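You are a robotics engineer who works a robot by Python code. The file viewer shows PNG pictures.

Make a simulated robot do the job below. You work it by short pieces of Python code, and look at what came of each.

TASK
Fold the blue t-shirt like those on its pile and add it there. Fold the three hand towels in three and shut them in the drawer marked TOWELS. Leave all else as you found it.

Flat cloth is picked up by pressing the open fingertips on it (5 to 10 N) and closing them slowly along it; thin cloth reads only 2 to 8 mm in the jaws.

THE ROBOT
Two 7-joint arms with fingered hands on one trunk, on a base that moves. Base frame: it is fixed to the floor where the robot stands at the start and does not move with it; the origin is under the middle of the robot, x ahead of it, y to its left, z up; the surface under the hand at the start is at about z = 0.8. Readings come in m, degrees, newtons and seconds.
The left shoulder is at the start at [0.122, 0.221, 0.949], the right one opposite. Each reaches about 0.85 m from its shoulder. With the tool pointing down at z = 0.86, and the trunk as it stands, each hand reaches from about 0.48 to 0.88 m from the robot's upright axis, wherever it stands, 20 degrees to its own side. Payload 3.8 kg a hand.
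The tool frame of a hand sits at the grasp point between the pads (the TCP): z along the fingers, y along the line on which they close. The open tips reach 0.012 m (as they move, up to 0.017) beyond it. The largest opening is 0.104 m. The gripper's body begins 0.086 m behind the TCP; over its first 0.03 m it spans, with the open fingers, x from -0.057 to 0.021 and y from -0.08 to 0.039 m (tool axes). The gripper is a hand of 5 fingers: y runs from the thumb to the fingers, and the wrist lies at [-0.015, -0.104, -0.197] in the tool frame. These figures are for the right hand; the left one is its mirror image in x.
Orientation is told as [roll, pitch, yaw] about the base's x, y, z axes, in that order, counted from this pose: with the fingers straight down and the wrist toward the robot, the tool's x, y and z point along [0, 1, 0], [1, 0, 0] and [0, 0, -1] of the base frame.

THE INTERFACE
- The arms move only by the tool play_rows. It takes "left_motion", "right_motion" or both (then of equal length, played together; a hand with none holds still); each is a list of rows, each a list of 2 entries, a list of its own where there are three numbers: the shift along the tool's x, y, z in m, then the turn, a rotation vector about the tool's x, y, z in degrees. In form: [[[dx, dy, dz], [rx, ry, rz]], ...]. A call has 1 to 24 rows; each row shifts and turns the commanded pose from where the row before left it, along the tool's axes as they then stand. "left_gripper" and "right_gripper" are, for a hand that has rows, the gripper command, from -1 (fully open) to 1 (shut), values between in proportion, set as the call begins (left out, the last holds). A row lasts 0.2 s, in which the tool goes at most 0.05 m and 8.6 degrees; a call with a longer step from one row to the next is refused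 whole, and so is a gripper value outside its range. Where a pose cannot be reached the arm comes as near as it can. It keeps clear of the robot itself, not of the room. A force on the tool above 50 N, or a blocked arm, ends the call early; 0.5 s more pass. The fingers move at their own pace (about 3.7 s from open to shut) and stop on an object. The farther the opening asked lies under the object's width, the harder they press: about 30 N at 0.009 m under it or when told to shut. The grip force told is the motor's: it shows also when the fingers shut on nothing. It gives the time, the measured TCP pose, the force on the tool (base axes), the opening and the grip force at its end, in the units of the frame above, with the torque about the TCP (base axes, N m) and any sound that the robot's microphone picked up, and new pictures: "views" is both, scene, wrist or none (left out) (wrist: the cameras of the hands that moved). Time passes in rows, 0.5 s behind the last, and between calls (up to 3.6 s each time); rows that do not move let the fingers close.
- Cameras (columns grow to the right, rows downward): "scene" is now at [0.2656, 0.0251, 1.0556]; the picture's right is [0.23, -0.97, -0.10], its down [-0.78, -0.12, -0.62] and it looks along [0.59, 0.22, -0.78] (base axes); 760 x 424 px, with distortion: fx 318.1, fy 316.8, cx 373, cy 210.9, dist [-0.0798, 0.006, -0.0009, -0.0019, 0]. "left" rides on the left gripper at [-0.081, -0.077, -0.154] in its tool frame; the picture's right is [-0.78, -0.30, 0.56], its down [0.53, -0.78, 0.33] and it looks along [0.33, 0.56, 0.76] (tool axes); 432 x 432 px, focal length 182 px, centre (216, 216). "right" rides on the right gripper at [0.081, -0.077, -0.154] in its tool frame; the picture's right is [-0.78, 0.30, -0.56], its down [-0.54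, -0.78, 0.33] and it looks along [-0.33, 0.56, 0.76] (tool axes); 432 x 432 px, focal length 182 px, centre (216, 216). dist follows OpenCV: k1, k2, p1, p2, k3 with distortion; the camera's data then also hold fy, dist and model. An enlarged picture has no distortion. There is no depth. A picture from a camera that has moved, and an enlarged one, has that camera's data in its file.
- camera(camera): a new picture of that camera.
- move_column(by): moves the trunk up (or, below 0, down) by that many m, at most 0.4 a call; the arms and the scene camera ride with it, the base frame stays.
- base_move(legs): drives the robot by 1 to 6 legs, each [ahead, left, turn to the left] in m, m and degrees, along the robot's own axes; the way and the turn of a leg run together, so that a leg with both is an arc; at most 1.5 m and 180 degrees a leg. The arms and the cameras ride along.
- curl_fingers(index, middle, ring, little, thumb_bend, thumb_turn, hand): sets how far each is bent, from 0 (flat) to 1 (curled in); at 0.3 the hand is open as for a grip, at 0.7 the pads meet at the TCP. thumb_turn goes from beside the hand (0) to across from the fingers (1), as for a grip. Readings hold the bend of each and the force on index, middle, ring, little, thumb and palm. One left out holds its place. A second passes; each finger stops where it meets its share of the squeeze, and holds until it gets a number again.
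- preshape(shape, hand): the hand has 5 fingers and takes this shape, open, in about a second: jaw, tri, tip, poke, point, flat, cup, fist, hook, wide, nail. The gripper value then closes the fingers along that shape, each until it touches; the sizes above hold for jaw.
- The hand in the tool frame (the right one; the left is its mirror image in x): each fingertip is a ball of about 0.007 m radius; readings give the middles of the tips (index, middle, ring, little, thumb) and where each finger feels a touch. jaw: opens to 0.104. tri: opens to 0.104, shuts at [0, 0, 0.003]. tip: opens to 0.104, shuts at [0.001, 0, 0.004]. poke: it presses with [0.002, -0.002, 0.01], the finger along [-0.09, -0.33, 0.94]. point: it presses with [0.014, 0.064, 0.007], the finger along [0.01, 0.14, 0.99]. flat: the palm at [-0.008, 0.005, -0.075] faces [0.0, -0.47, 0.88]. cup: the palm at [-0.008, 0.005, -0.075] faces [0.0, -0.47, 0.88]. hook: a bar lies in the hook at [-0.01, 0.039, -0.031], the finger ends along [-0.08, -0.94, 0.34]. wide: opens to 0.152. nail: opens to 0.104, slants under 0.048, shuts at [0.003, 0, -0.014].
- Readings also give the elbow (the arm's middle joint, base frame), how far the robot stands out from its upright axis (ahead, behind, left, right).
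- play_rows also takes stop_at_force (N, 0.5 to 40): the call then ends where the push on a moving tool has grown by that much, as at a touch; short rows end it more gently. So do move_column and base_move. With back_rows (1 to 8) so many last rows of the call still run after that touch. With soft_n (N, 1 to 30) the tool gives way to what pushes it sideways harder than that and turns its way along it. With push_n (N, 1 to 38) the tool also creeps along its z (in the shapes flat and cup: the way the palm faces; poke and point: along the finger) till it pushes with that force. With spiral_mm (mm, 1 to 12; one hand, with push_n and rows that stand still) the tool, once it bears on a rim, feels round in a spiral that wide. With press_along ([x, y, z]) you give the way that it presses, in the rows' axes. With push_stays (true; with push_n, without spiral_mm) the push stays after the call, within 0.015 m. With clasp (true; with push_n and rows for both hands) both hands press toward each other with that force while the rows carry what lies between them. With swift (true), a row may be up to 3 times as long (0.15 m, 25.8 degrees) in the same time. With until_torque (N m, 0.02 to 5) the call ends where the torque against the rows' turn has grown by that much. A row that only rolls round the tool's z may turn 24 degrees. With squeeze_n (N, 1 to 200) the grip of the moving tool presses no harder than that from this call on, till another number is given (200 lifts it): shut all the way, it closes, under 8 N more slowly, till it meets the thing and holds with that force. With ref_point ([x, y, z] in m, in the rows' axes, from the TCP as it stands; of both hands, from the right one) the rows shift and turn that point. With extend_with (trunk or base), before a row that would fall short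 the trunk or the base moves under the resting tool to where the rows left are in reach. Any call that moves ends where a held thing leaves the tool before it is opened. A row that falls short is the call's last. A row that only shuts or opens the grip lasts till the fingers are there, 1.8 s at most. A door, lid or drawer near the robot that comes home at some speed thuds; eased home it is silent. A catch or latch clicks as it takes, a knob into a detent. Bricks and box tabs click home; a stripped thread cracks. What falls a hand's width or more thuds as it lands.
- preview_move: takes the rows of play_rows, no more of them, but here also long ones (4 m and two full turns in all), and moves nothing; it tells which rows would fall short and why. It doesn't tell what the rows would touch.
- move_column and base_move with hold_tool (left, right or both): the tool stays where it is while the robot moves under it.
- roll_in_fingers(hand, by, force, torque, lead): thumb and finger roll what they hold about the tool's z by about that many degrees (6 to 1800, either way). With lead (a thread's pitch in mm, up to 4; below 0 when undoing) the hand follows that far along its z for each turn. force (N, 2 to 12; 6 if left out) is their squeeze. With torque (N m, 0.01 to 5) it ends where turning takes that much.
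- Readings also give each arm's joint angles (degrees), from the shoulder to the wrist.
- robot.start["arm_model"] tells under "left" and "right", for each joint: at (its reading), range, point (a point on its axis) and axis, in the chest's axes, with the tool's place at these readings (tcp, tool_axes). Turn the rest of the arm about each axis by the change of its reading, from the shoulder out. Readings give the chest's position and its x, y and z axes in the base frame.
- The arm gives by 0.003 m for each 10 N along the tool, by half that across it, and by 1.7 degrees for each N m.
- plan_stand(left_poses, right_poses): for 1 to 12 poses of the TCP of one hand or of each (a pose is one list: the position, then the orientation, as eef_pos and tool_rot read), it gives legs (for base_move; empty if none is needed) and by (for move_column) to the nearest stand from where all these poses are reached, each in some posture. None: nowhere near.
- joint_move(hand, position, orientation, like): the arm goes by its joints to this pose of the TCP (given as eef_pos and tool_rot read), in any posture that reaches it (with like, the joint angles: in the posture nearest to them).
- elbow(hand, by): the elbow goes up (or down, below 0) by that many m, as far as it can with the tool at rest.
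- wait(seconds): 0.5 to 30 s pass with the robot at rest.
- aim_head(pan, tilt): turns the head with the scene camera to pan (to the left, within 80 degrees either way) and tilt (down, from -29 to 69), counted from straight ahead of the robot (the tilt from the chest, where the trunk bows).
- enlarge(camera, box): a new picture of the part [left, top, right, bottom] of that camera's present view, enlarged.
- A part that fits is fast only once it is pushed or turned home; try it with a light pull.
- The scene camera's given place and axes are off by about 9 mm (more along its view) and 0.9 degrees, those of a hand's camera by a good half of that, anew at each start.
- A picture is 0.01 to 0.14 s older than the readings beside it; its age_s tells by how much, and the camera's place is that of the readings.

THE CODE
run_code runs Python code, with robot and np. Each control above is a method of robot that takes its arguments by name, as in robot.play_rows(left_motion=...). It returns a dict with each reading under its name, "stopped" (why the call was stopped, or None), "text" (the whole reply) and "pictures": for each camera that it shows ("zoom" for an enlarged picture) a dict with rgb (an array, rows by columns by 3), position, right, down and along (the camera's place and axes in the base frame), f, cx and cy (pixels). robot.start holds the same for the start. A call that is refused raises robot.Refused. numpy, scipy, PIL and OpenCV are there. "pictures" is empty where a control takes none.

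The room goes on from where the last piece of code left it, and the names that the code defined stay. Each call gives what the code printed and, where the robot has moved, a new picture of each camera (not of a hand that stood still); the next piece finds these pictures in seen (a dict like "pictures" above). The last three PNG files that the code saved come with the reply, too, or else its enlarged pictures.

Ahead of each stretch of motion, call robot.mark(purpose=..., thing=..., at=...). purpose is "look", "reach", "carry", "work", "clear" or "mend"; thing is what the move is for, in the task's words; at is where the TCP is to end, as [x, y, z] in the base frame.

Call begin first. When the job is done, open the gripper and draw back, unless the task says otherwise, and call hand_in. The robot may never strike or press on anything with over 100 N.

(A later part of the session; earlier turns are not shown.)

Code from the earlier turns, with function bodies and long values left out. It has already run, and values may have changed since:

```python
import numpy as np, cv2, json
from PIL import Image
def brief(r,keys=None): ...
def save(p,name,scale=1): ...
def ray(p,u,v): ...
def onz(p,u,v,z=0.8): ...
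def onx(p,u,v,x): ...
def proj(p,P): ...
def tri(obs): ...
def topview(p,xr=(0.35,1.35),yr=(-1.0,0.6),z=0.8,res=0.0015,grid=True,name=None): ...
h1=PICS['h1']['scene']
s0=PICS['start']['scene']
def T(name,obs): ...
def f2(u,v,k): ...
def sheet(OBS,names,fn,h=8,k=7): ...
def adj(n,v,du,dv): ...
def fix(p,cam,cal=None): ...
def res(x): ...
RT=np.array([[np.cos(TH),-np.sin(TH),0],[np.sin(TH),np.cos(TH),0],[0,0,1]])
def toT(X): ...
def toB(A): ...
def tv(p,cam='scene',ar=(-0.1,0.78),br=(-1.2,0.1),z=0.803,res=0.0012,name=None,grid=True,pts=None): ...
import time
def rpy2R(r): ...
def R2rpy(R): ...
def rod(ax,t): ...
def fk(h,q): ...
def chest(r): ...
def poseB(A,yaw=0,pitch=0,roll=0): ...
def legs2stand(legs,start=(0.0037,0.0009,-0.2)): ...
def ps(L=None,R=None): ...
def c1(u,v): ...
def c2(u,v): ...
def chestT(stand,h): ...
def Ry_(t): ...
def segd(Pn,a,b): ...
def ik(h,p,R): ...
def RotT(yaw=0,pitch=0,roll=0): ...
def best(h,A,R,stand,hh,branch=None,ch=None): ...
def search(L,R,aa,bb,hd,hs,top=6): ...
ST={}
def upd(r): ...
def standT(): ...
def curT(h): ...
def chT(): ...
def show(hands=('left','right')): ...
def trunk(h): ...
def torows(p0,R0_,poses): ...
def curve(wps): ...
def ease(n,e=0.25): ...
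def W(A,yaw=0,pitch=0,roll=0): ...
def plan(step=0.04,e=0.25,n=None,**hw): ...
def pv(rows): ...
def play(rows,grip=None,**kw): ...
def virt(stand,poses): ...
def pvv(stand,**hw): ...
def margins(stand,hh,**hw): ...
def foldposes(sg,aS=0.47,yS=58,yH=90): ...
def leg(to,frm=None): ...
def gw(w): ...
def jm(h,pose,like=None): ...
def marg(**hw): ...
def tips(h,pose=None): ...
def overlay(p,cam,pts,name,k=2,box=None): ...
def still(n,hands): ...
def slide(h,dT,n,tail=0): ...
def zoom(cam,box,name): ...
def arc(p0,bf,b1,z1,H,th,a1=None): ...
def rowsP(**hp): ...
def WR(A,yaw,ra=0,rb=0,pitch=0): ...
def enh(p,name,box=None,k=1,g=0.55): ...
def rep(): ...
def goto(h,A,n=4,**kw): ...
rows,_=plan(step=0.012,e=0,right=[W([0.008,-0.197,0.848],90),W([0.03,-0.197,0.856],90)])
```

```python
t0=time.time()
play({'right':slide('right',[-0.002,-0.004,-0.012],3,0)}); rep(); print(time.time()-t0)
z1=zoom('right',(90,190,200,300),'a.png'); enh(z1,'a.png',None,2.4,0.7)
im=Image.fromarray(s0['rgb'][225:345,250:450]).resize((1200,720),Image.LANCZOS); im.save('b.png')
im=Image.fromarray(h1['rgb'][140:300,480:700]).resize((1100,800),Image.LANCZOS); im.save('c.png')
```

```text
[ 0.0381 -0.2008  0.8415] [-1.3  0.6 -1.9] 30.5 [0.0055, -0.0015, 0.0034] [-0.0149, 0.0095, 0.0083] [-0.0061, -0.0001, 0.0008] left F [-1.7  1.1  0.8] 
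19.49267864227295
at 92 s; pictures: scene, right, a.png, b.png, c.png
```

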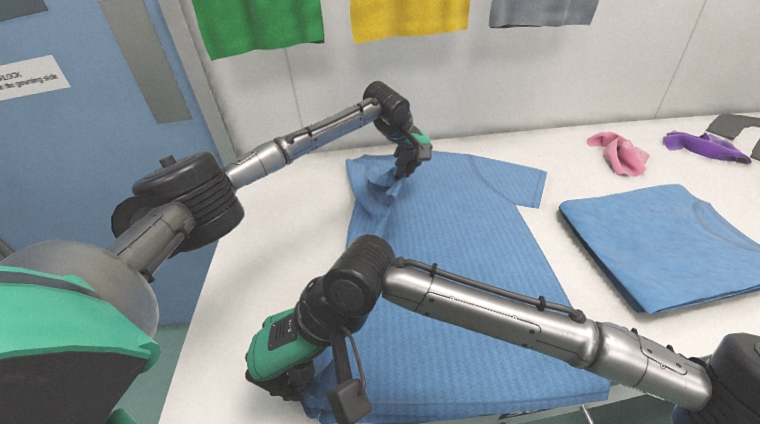

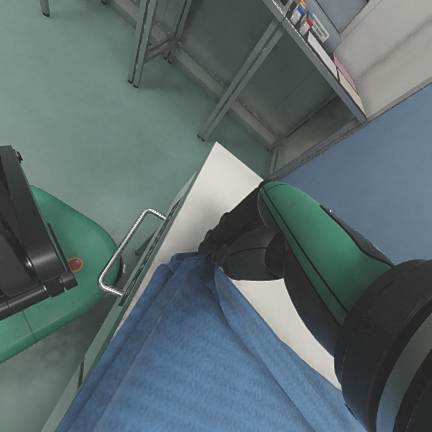

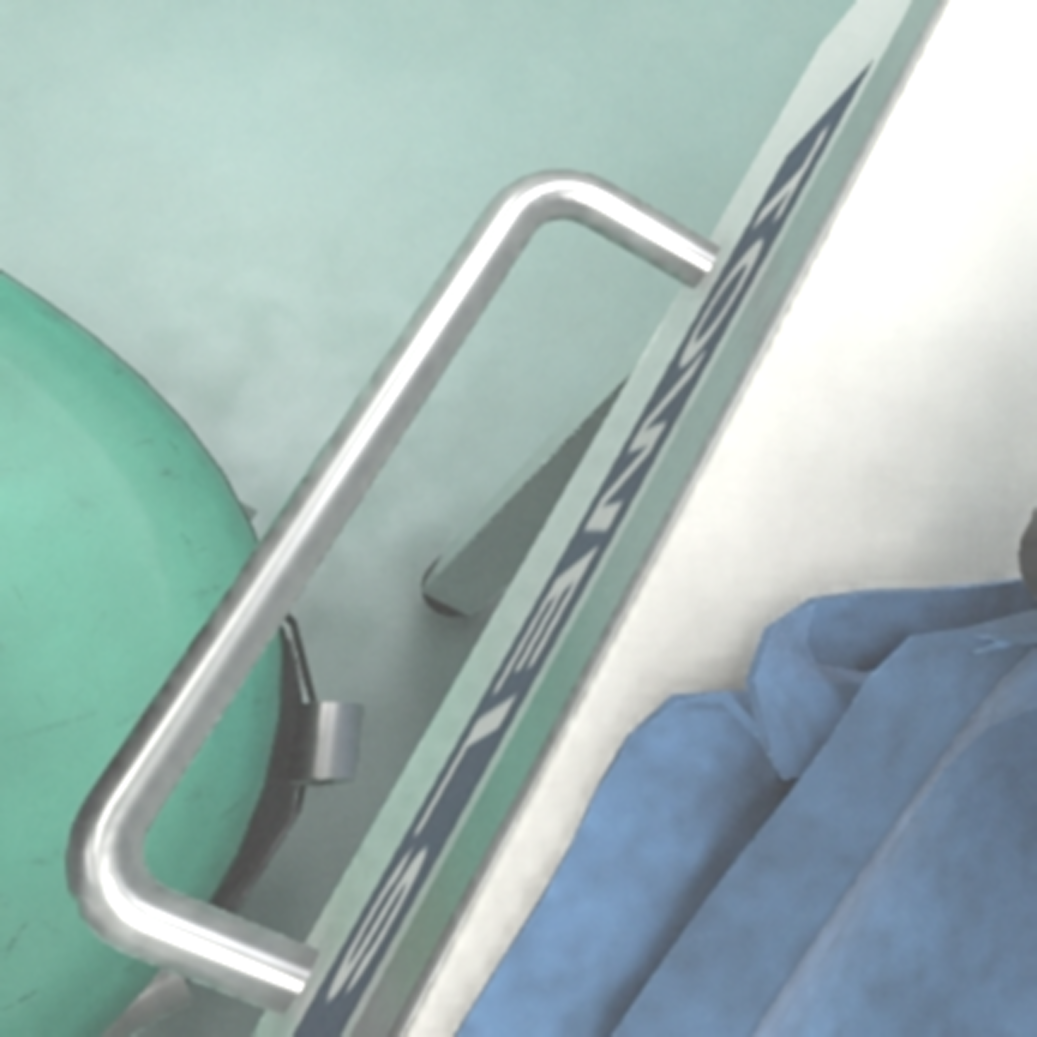

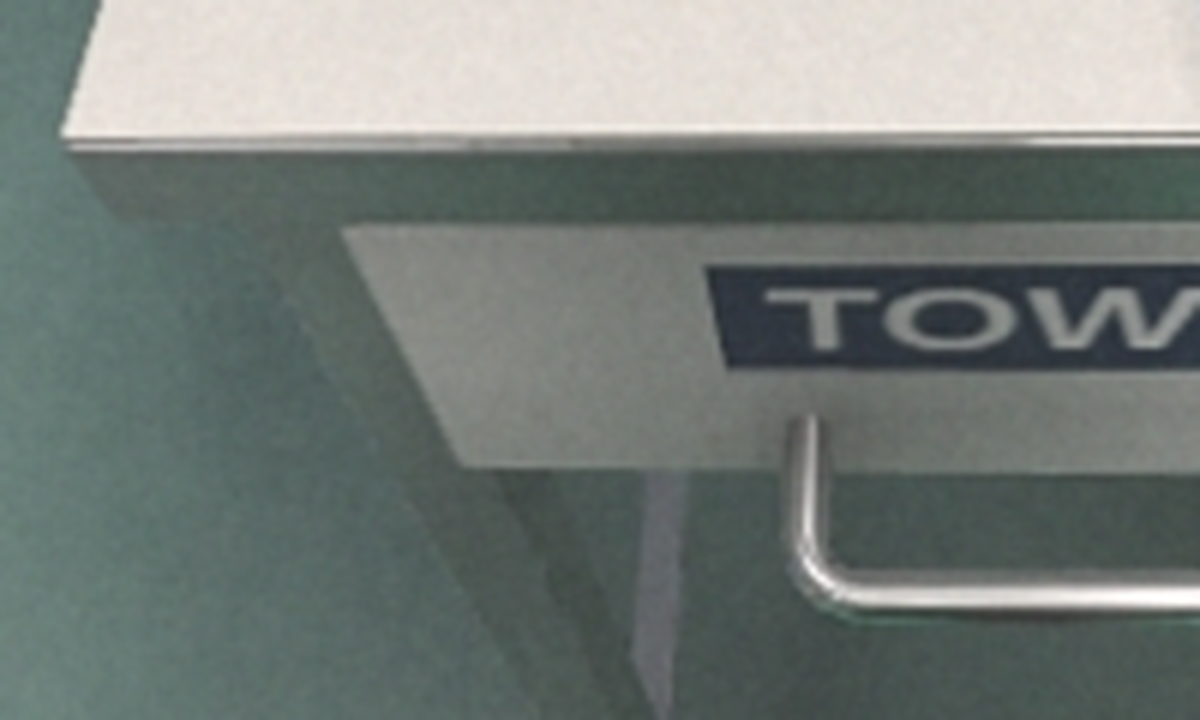

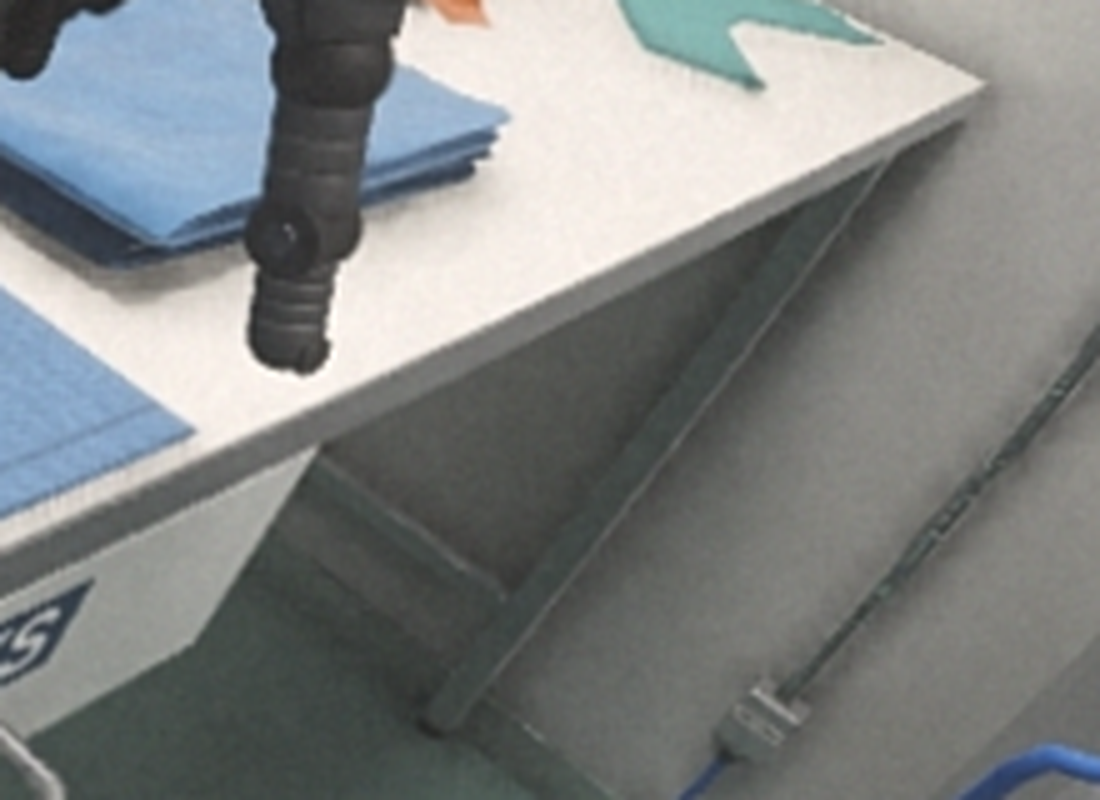

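```python
wp=[WR([0.02,-0.198,0.836],90,0,4),WR([0.0,-0.198,0.822],90,0,10),WR([-0.015,-0.198,0.814],90,0,14)]
rows,poses=plan(step=0.01,e=0,right=wp)
print(pv(rows)['text'][:200])
print(pv(rowsP(right=wp+[WR([-0.04,-0.198,0.812],90,0,14),WR([-0.06,-0.198,0.812],90,0,14),WR([-0.08,-0.198,0.812],90,0,18)]))['text'][:300])
n=len(rows['right']); rows['left']=slide('left',[-0.02,0,0],n)
r=play(rows); rep()
```

```text
every row is in reach
right fingertips at the last pose, as now bent (base frame): [[0.407, 0.001, 0.812], [0.424, 0.014, 0.802], [0.439, 0.007, 0.807], [0.457, 0.012, 0.815], [0.418, 0.004, 0.811]]
every row is in reach
right fingertips at the last pose, as now bent (base frame): [[0.343, -0.01, 0.81], [0.359, 0.003, 0.799], [0.374, -0.005, 0.803], [0.393, 0.001, 0.81], [0.354, -0.007, 0.809]]
[-0.0089 -0.1975  0.8185] [12.4  1.5  9.5] 30.0 [0.0055, -0.0015, 0.0034] [-0.0152, 0.0081, 0.0068] [-0.0049, 0.0003, 0.0016] left F [-1.6  1.1  0.6]
at 95 s; pictures: scene, right, left
```

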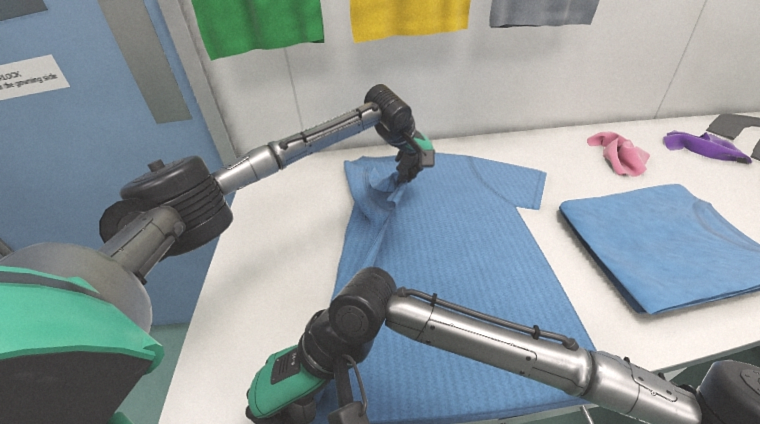

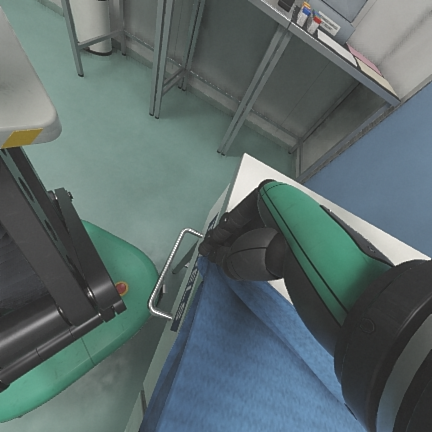

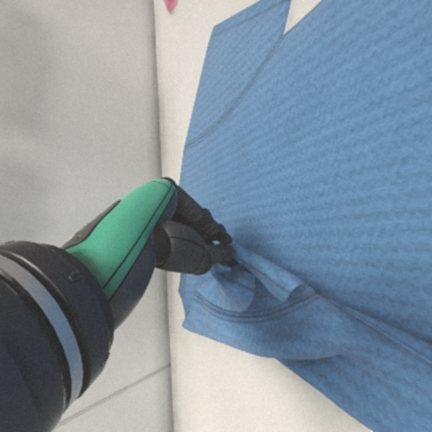

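```python
r=play({'right':slide('right',[0.0,0,0.012],2,0)}); rep()
for d in([-0.006,0,-0.001],[-0.006,0,-0.002]):
    r=play({'right':slide('right',d,2,0)},stop_at_force=8); rep()
    if r['stopped'] or ST['right_grip_force']<10 or np.linalg.norm(ST['right_contact_force'])<3: break
z1=zoom('right',(160,200,280,320),'a.png'); enh(z1,'a.png',None,2,0.7)
```

```text
[-0.0104 -0.1987  0.8246] [ 9.7  2.  -2.6] 30.2 [0.0055, -0.0015, 0.0034] [-0.0154, 0.009, 0.0069] [-0.0049, 0.0003, 0.0016] left F [-1.8  1.1  0.5] 
[-0.0138 -0.1988  0.8238] [14.6  2.6 -2.6] 30.6 [0.0055, -0.0015, 0.0034] [-0.0154, 0.009, 0.0069] [-0.0064, -0.0003, 0.0013] left F [-2.1  1.4  0.7] 
[-0.017  -0.199   0.8226] [19.8  3.1 -1.1] 29.8 [0.0055, -0.0015, 0.0034] [-0.0158, 0.0091, 0.0085] [-0.0064, -0.0003, 0.0013] left F [-2.2  1.6  0.6]
at 97 s; pictures: scene, right, a.png
```

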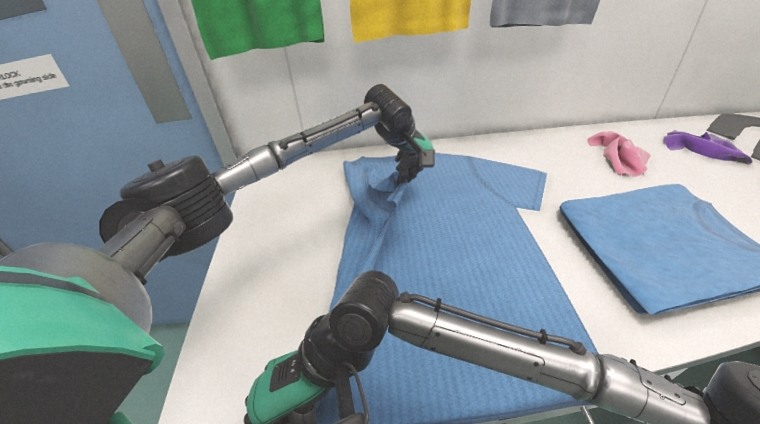

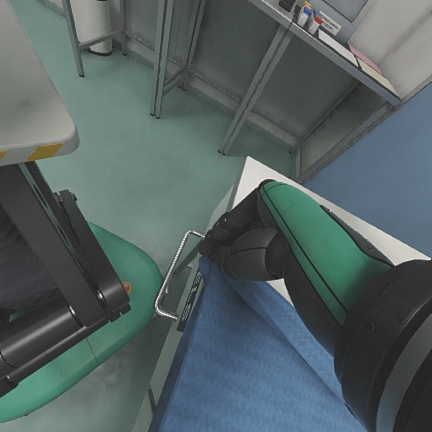

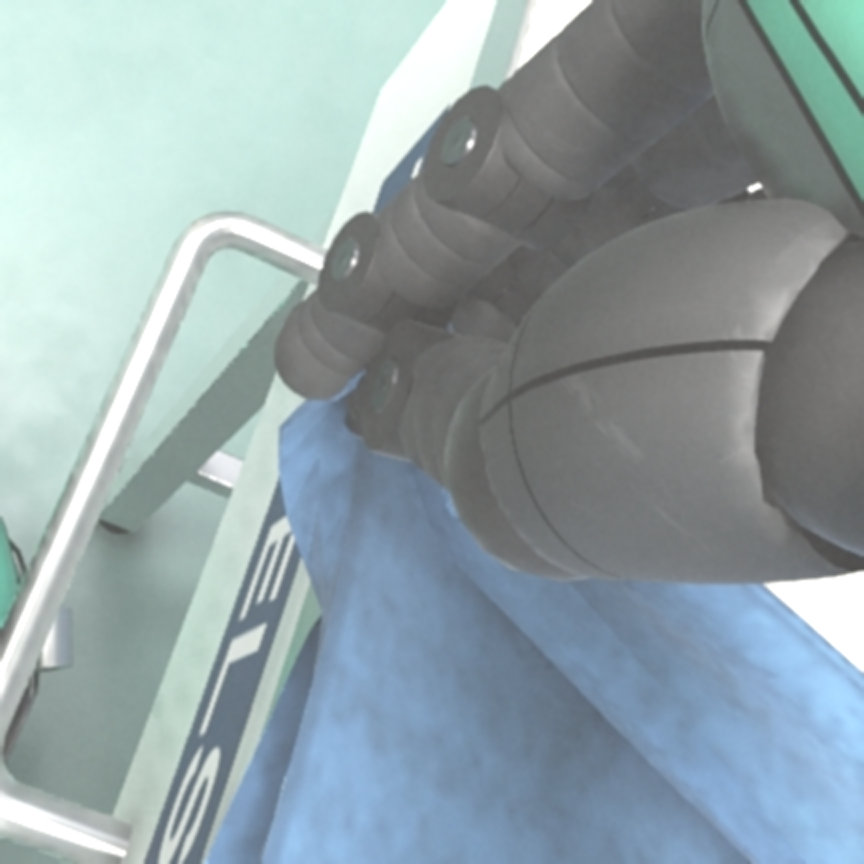

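```python
r=upd(robot.wait(seconds=1.5)); rep(); print(r['text'][:900])
```

```text
[-0.0171 -0.199   0.8226] [19.9  3.  -1.2] 29.9 [0.0055, -0.0015, 0.0034] [-0.0158, 0.0091, 0.0085] [-0.0064, -0.0003, 0.0013] left F [-2.2  1.4  0.6] 
time_s: 98.8
left_eef_pos: [0.9166, -0.1374, 0.8608]
left_tool_rot: [20.0, 6.5, -51.5]
left_contact_force: [-2.4, 1.0, 0.6]
left_mean force: [-2.45, 1.07, 0.66]
left_ft_torque: [-0.03, -0.04, 0.0]
left_gripper_width: 0.0
left_grip_force: 29.5
left_shape: jaw
left_bend: [0.68, 0.71, 0.72, 0.72, 0.7, 1.0]
left_finger forces: [0.1, 0.1, 0.1, 0.1, 0.1, 0.1]
left_fingertips: [[-0.0062, 0.0046, 0.0047], [0.0129, 0.0, 0.0045], [0.0272, 0.0002, 0.0017], [0.0429, 0.002, -0.0121], [-0.0004, -0.0082, 0.0041]]
left_joint angles: [76.1, 42.7, -64.5, 72.4, 53.7, -62.2, -5.0]
left_elbow: [0.5909, 0.1281, 1.053]
right_eef_pos: [0.4106, 0.0025, 0.8226]
right_tool_rot: [12.9, -0.1, 99.8]
right_contact_force: [19.0, 6.5, -1.2]
right_mean force: [19.03, 6.53, -1.2]
right_ft_torque: [0.11, -0.25, 0.14]
right_gripper_width: 0.0
right_grip_force: 29.9
right_shape: jaw
right_bend: [0.71, 0.64, 0.72, 0.72, 0.7,
at 99 s; pictures: scene
```

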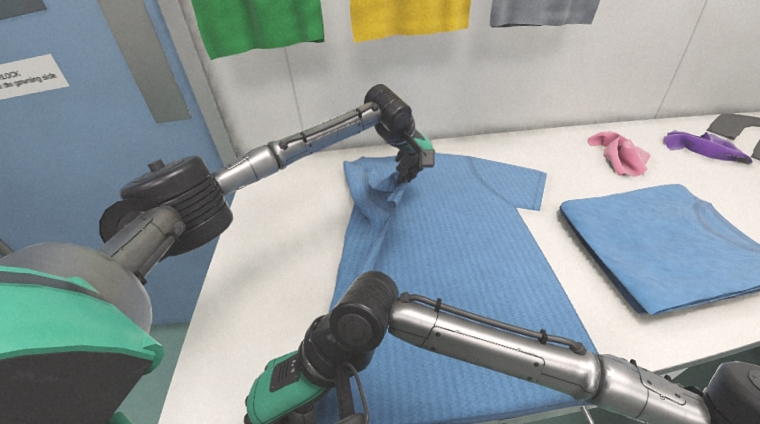

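```python
wp=[WR([-0.002,-0.195,0.830],90,0,10),WR([0.005,-0.175,0.829],90,0,5),WR([0.016,-0.160,0.827],90,0,0)]
rows,poses=plan(step=0.012,e=0,right=wp); t=pv(rows)['text']; print(t[:100],len(rows['right']))
def line():
    F=RT.T@np.array(ST['right_contact_force']); T_=RT.T@np.array(ST['right_ft_torque']); p,_=curT('right')
    q=p+np.cross(F,T_)/(F@F); print('   line through',np.round(q,4),'dir',np.round(F/np.linalg.norm(F),2),'|F|',round(float(np.linalg.norm(F)),1))
if t.startswith('every'):
    r=play(rows); rep(); line()
    for d in([0,0.006,0],[0,0.005,0],[0,0.005,0]):
        r=play({'right':slide('right',d,2,0)},stop_at_force=8); rep(); line()
        if r['stopped'] or ST['right_grip_force']<10 or np.linalg.norm(ST['right_contact_force'])>16: break
z1=zoom('right',(160,200,280,320),'a.png'); enh(z1,'a.png',None,2,0.7)
```

```text
every row is in reach
right fingertips at the last pose, as now bent (base frame): [[0.421, 0.043, 0 7
[ 0.0069 -0.1632  0.8244] [ 1.  -5.9 -1.8] 29.9 [0.0055, -0.0015, 0.0034] [-0.0141, 0.0081, 0.0072] [-0.0064, -0.0003, 0.0013] left F [-1.7  1.4  0.7] 
   line through [ 0.0213 -0.1597  0.8207] dir [ 0.16 -0.94 -0.29] |F| 6.2
[ 0.0074 -0.1587  0.823 ] [ 1.2 -9.4 -2.8] 29.6 [0.0055, -0.0015, 0.0034] [-0.0141, 0.0081, 0.0072] [-0.0064, -0.0003, 0.0013] left F [-1.8  1.4  0.8] 
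   line through [ 0.023  -0.1553  0.8183] dir [ 0.12 -0.95 -0.28] |F| 9.8
[ 0.0081 -0.1554  0.8221] [  1.4 -11.9  -3.4] 30.6 [0.0055, -0.0015, 0.0034] [-0.0151, 0.0068, 0.007] [-0.0064, -0.0003, 0.0013] left F [-1.5  1.4  0.8] 
   line through [ 0.0215 -0.1517  0.8148] dir [ 0.11 -0.96 -0.27] |F| 12.5
[ 0.0093 -0.1521  0.8214] [  2.  -16.6  -4.4] 30.1 [0.0055, -0.0015, 0.0034] [-0.0114, 0.0084, 0.0068] [-0.0045, 0.0003, 0.0006] left F [-1.9  1.5  1. ] 
   line through [ 0.0234 -0.1491  0.8161] dir [ 0.11 -0.96 -0.25] |F| 17.3
at 103 s; pictures: scene, right, a.png
```

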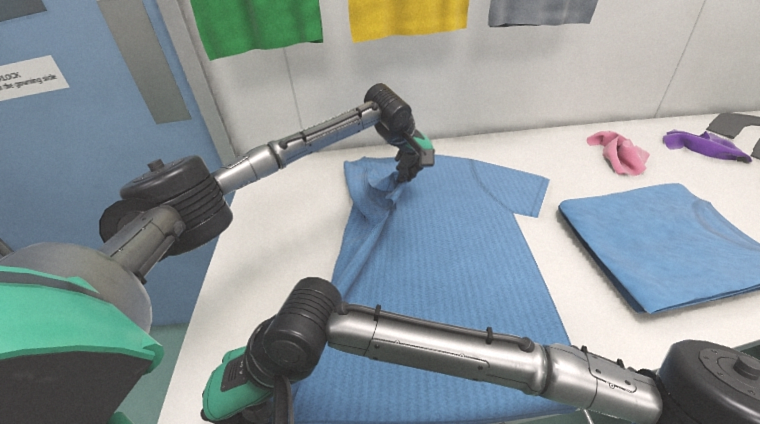

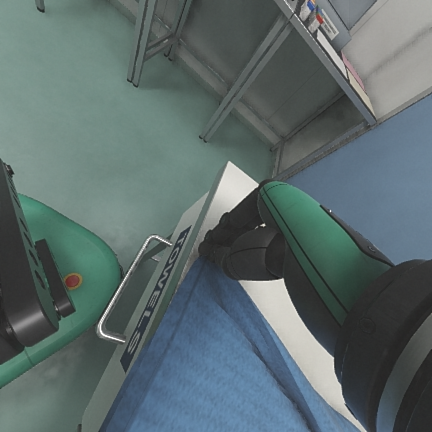

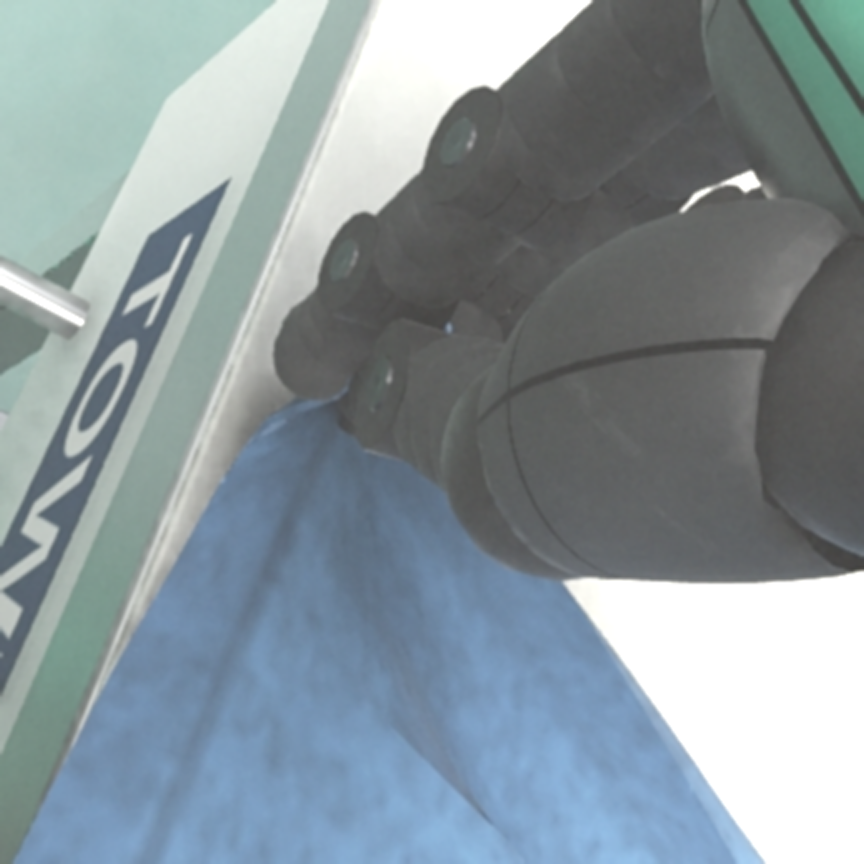

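```python
wp=[W([0.014,-0.175,0.832],90),W([0.016,-0.195,0.846],90),W([0.016,-0.201,0.855],90)]
rows,poses=plan(step=0.012,e=0,right=wp)
r=play(rows); rep(); line()
for i in range(6):
    r=play({'right':slide('right',[0,0,0.004],2,0)},stop_at_force=12); rep(); line()
    F=np.linalg.norm(ST['right_contact_force'])
    if r['stopped'] or ST['right_grip_force']<10 or F>27 or F<2.5: break
z1=zoom('right',(160,200,280,320),'a.png'); enh(z1,'a.png',None,2,0.7)
```

```text
[ 0.014  -0.1936  0.8533] [  3.    0.2 -12.9] 29.9 [0.0053, 0.0001, 0.0026] [-0.0135, 0.0107, 0.0072] [-0.0059, 0.0011, 0.001] left F [-1.4  1.2  0.6] 
   line through [ 0.0297 -0.1938  0.8569] dir [ 0.22  0.01 -0.97] |F| 13.2
[ 0.0147 -0.1943  0.8559] [  3.5   0.4 -16.2] 30.2 [0.0052, -0.0006, 0.004] [-0.0135, 0.0107, 0.0072] [-0.0059, 0.0011, 0.001] left F [-1.5  0.9  0.8] 
   line through [ 0.0304 -0.1938  0.8593] dir [ 0.21  0.02 -0.98] |F| 16.6
[ 0.0149 -0.1944  0.8587] [  3.9   0.2 -18. ] 29.3 [0.0052, -0.0006, 0.004] [-0.0128, 0.0115, 0.0086] [-0.0059, 0.0011, 0.001] left F [-1.3  0.9  0.9] 
   line through [ 0.0301 -0.1937  0.862 ] dir [ 0.21  0.01 -0.98] |F| 18.4
[ 0.0145 -0.1947  0.8615] [  4.5   0.1 -19.5] 30.3 [0.0057, -0.0017, 0.0021] [-0.0143, 0.0114, 0.009] [-0.0082, 0.0004, 0.0012] left F [-1.4  0.9  0.7] 
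   line through [ 0.0285 -0.1917  0.8647] dir [ 0.22  0.01 -0.97] |F| 20.0
[ 0.0147 -0.1948  0.8655] [  4.2  -0.3 -19.6] 30.3 [0.0065, -0.0019, 0.0027] [-0.0127, 0.0124, 0.0096] [-0.0084, 0.0002, 0.0007] left F [-1.3  1.2  1. ] 
   line through [ 0.0267 -0.1915  0.868 ] dir [ 0.21 -0.01 -0.98] |F| 20.1
[ 0.0136 -0.1935  0.8749] [  2.4  -0.6 -10.3] 30.5 [0.0054, -0.0105, -0.0009] [-0.0127, 0.0124, 0.0096] [-0.0069, 0.0086, -0.0024] left F [-1.5  1.1  0.9] 
   line through [ 0.0266 -0.1884  0.8776] dir [ 0.23 -0.06 -0.97] |F| 10.6
[ 0.0148 -0.1939  0.8775] [  2.7  -0.9 -13.6] 30.1 [0.0054, -0.0105, -0.0009] [-0.0127, 0.0124, 0.0096] [-0.0084, 0.0095, -0.0019] left F [-1.4  1.1  0.8] 
   line through [ 0.0278 -0.1892  0.8798] dir [ 0.19 -0.06 -0.98] |F| 13.9
at 110 s; pictures: scene, right, a.png
```

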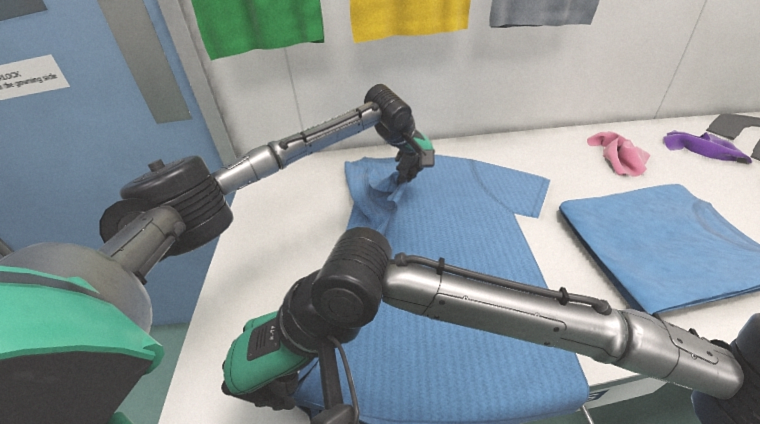

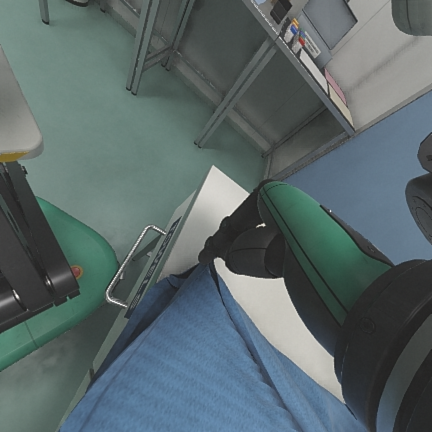

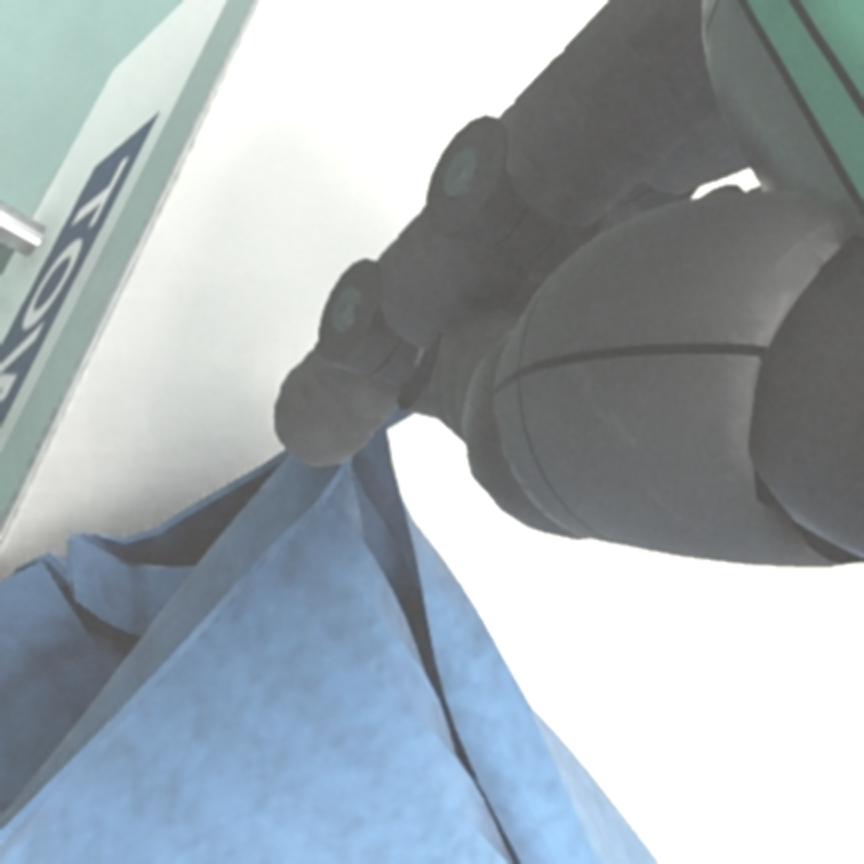

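```python
pr=robot.camera(camera='right')['pictures']['right']
uv=proj(fix(pr,'right'),toB([[0.043,-0.194,0.80],[0.03,-0.2,0.8]])); print(uv)
u,v=uv[0]
z1=zoom('right',(int(u-30),int(v-30),int(u+30),int(v+30)),'a.png'); enh(z1,'a.png',None,2.4,0.8)
print(proj(fix(z1,'right'),toB([[0.043,-0.194,0.80],[0.03,-0.2,0.8]]))*2.4)
z2=zoom('scene',(260,350,390,424),'c.png')
tv(seen['scene'],name='b.png',br=(-0.9,0.0),res=0.001)
```

```text
[[197.9021 269.0247]
 [188.6298 268.9821]]
[[534.0306 518.7005]
 [373.8282 517.9652]]
at 110 s; pictures: a.png, c.png, b.png
```

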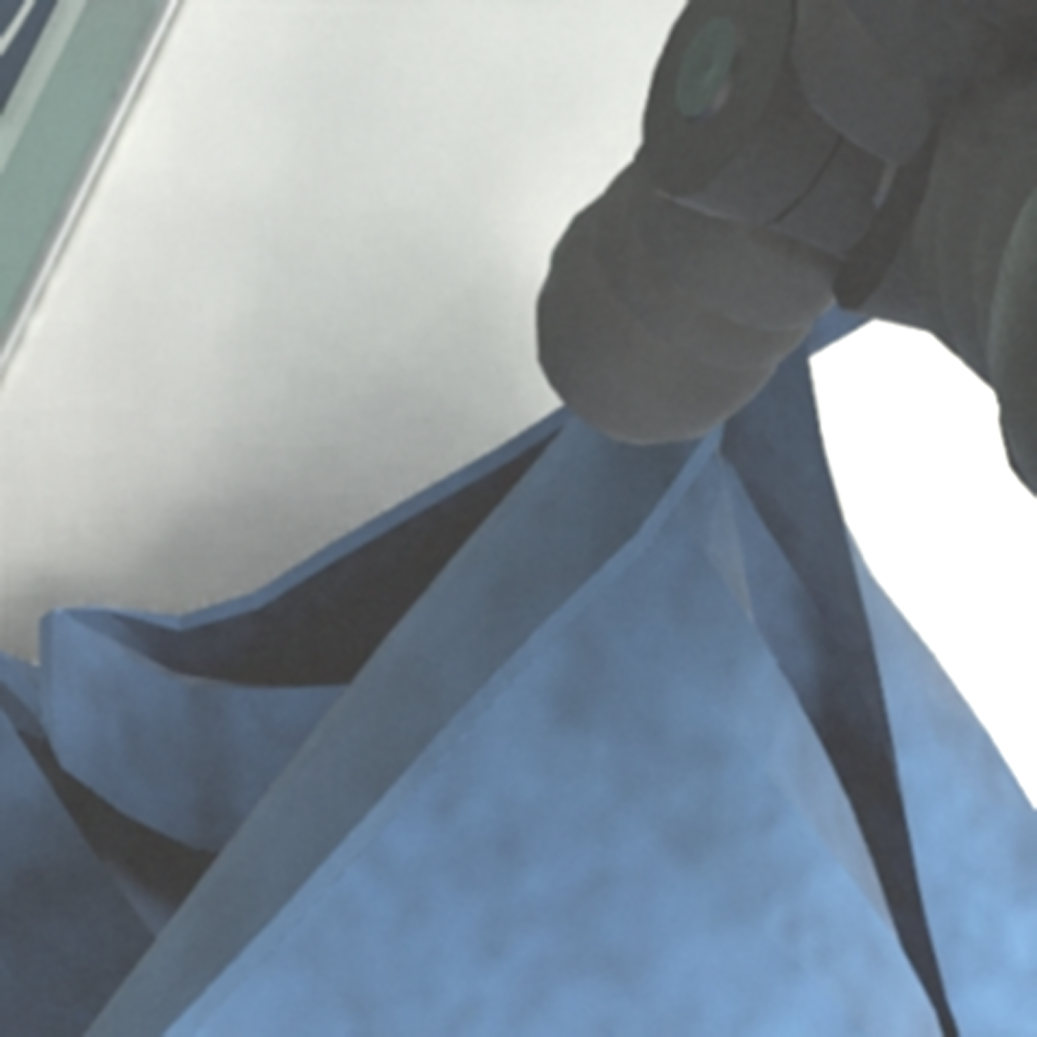

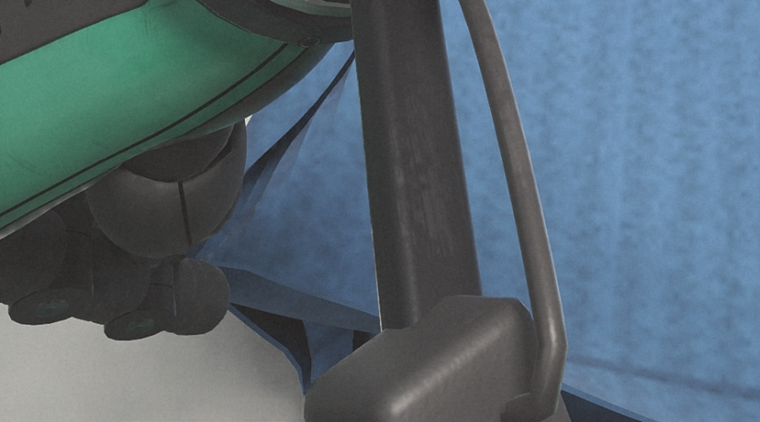

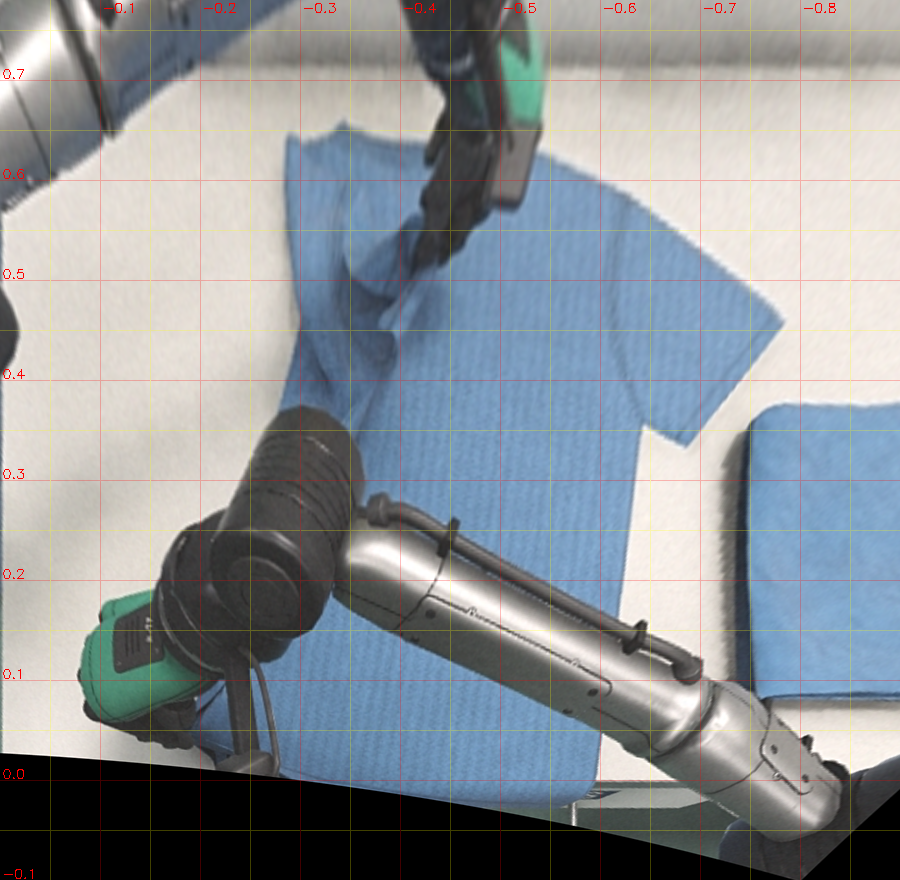

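```python
rows,poses=plan(step=0.012,e=0,right=[W([0.03,-0.215,0.848],90)])
r=play(rows); rep()
r=play({'right':still(4,['right'])['right']+slide('right',[0.0,-0.05,0.035],6,0)},grip={'right':gw(0.07)}); rep(); show()
z1=zoom('right',(130,170,290,330),'a.png'); z2=zoom('scene',(260,330,430,424),'c.png')
```

```text
[ 0.0293 -0.2138  0.8529] [ 0.2  1.  -0.8] 13.5 [0.0051, -0.0072, 0.0001] [-0.011, 0.0131, 0.0104] [-0.0057, 0.008, -0.0012] left F [-1.2  0.8  1. ] 
[ 0.0287 -0.2643  0.8887] [ 0.   0.1 -0.3] 0.0 [0.0063, 0.0425, 0.0038] [-0.011, 0.0419, 0.0044] [-0.0001, -0.0429, 0.0026] left F [-1.2  0.9  0.8] 
stopped: None | t 115.3 | stand [ -0.271  -0.276 -35.5  ] trunk [-0.211, 0.245]
left: p [ 0.4549 -0.4263  0.863 ] rpy [ 20.2   6.4 -61.7] F [-1.2  0.9  0.8] w 0.0 grip 30.1 ff [0.0, 0.0, 0.1, 0.1, 0.0, 0.1] elbow [ 0.18 -0.11  1.05] q [76, 43, -64, 72, 54, -62, -5]
right: p [ 0.0287 -0.2643  0.8887] rpy [-0.6 -0.3 90.1] F [ 0.   0.1 -0.3] w 0.0685 grip 0.0 ff [0.0, 0.0, 0.0, 0.0, 0.1, 0.0] elbow [-0.13 -0.65  1.03] q [79, 6, -82, 107, 89, -67, -29]
at 115 s; pictures: scene, right, a.png, c.png
```

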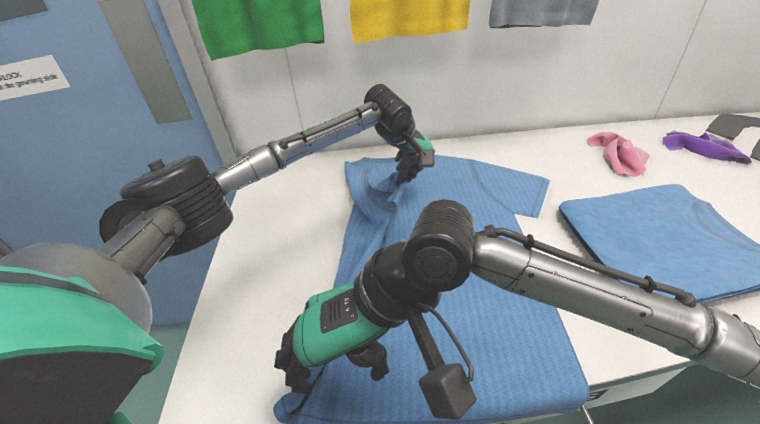

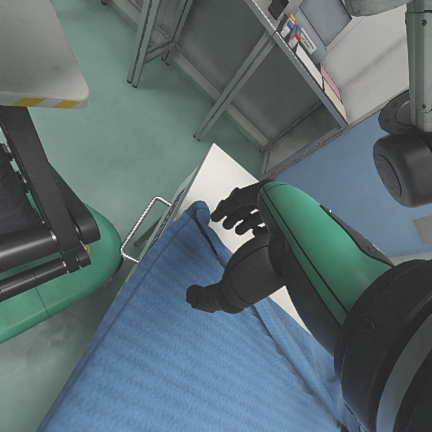

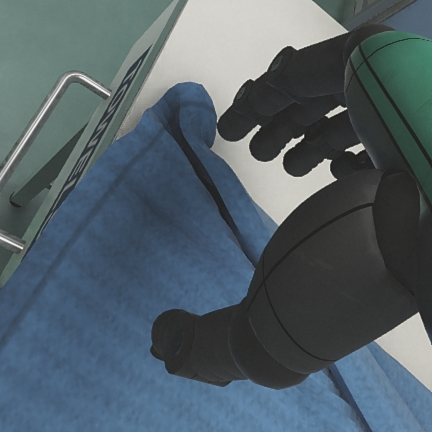

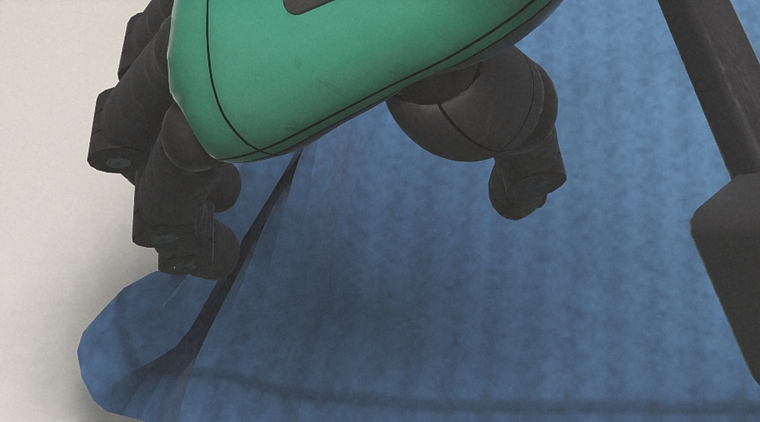

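```python
st=standT(); lg=leg((st[0]-0.065,st[1],st[2])); print(lg)
robot.mark(purpose="mend",thing="the blue t-shirt's caught hem corner",at=list(toB([0.028,-0.222,0.816])))
r=upd(robot.base_move(legs=[lg],hold_tool='both')); show()
gR=np.array([0.026,-0.222])
rows,poses=plan(step=0.012,n=8,right=[W([*gR,0.85],90,0),W([*gR,0.8165],90,0)])
play(rows,grip={'right':gw(0.09)}); show(['right'])
z1=zoom('right',(130,170,290,330),'a.png')
```

```text
[-0.0529, -0.0377, 0.0]
stopped: None | t 117.4 | stand [ -0.337  -0.28  -35.2  ] trunk [-0.211, 0.245]
left: p [ 0.4563 -0.4268  0.8623] rpy [ 20.2   6.4 -61.7] F [-1.4  0.6  0.8] w 0.0 grip 30.3 ff [0.0, 0.0, 0.0, 0.0, 0.0, 0.1] elbow [ 0.12 -0.16  1.06] q [81, 32, -62, 47, 58, -57, -22]
right: p [ 0.0312 -0.2649  0.8878] rpy [-0.5 -0.2 90.1] F [ 0.1 -0.1 -0.2] w 0.0685 grip 0.1 ff [0.0, 0.0, 0.0, 0.0, 0.1, 0.1] elbow [-0.17 -0.62  1.04] q [80, -2, -81, 90, 93, -69, -39]
stopped: None | t 119.6 | stand [ -0.337  -0.28  -35.2  ] trunk [-0.211, 0.245]
right: p [ 0.0258 -0.2223  0.8162] rpy [ 0.2 -0.2 90.2] F [ 0.1  0.3 -0.2] w 0.0882 grip 0.0 ff [0.0, 0.1, 0.1, 0.0, 0.1, 0.0] elbow [-0.17 -0.58  1.02] q [75, -8, -89, 84, 89, -62, -40]
at 120 s; pictures: scene, right, a.png
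```

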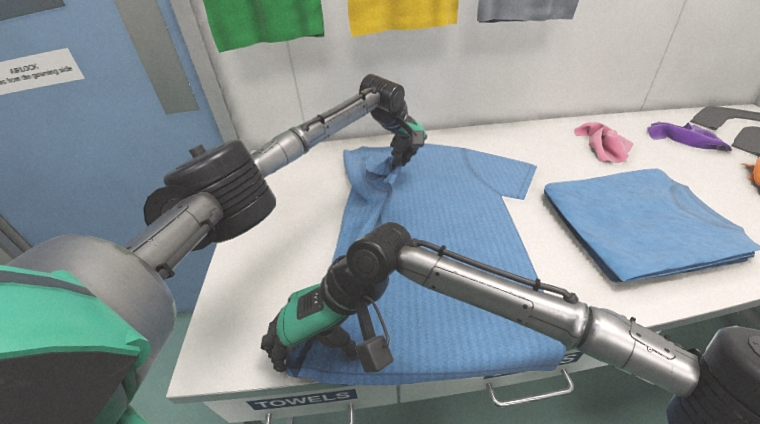

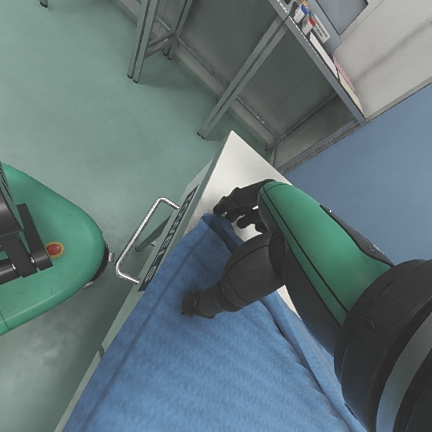

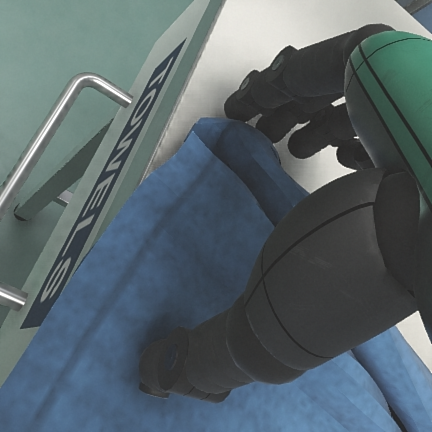

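```python
rows={'right':slide('right',[0,0,-0.002],1)+slide('right',[0,0.02,0],12,5)}
play(rows,grip={'right':1}); rep()
z1=zoom('right',(160,200,280,320),'a.png'); enh(z1,'a.png',None,2,0.7); z2=zoom('scene',(250,310,400,400),'c.png')
```

```text
[ 0.0255 -0.2031  0.815 ] [-0.4 -2.1  1.3] 30.0 [0.0054, 0.0004, 0.0038] [-0.0097, 0.0035, 0.0041] [-0.0015, -0.0146, 0.0033] left F [-1.4  0.9  0.9]
at 124 s; pictures: scene, right, a.png, c.png
```

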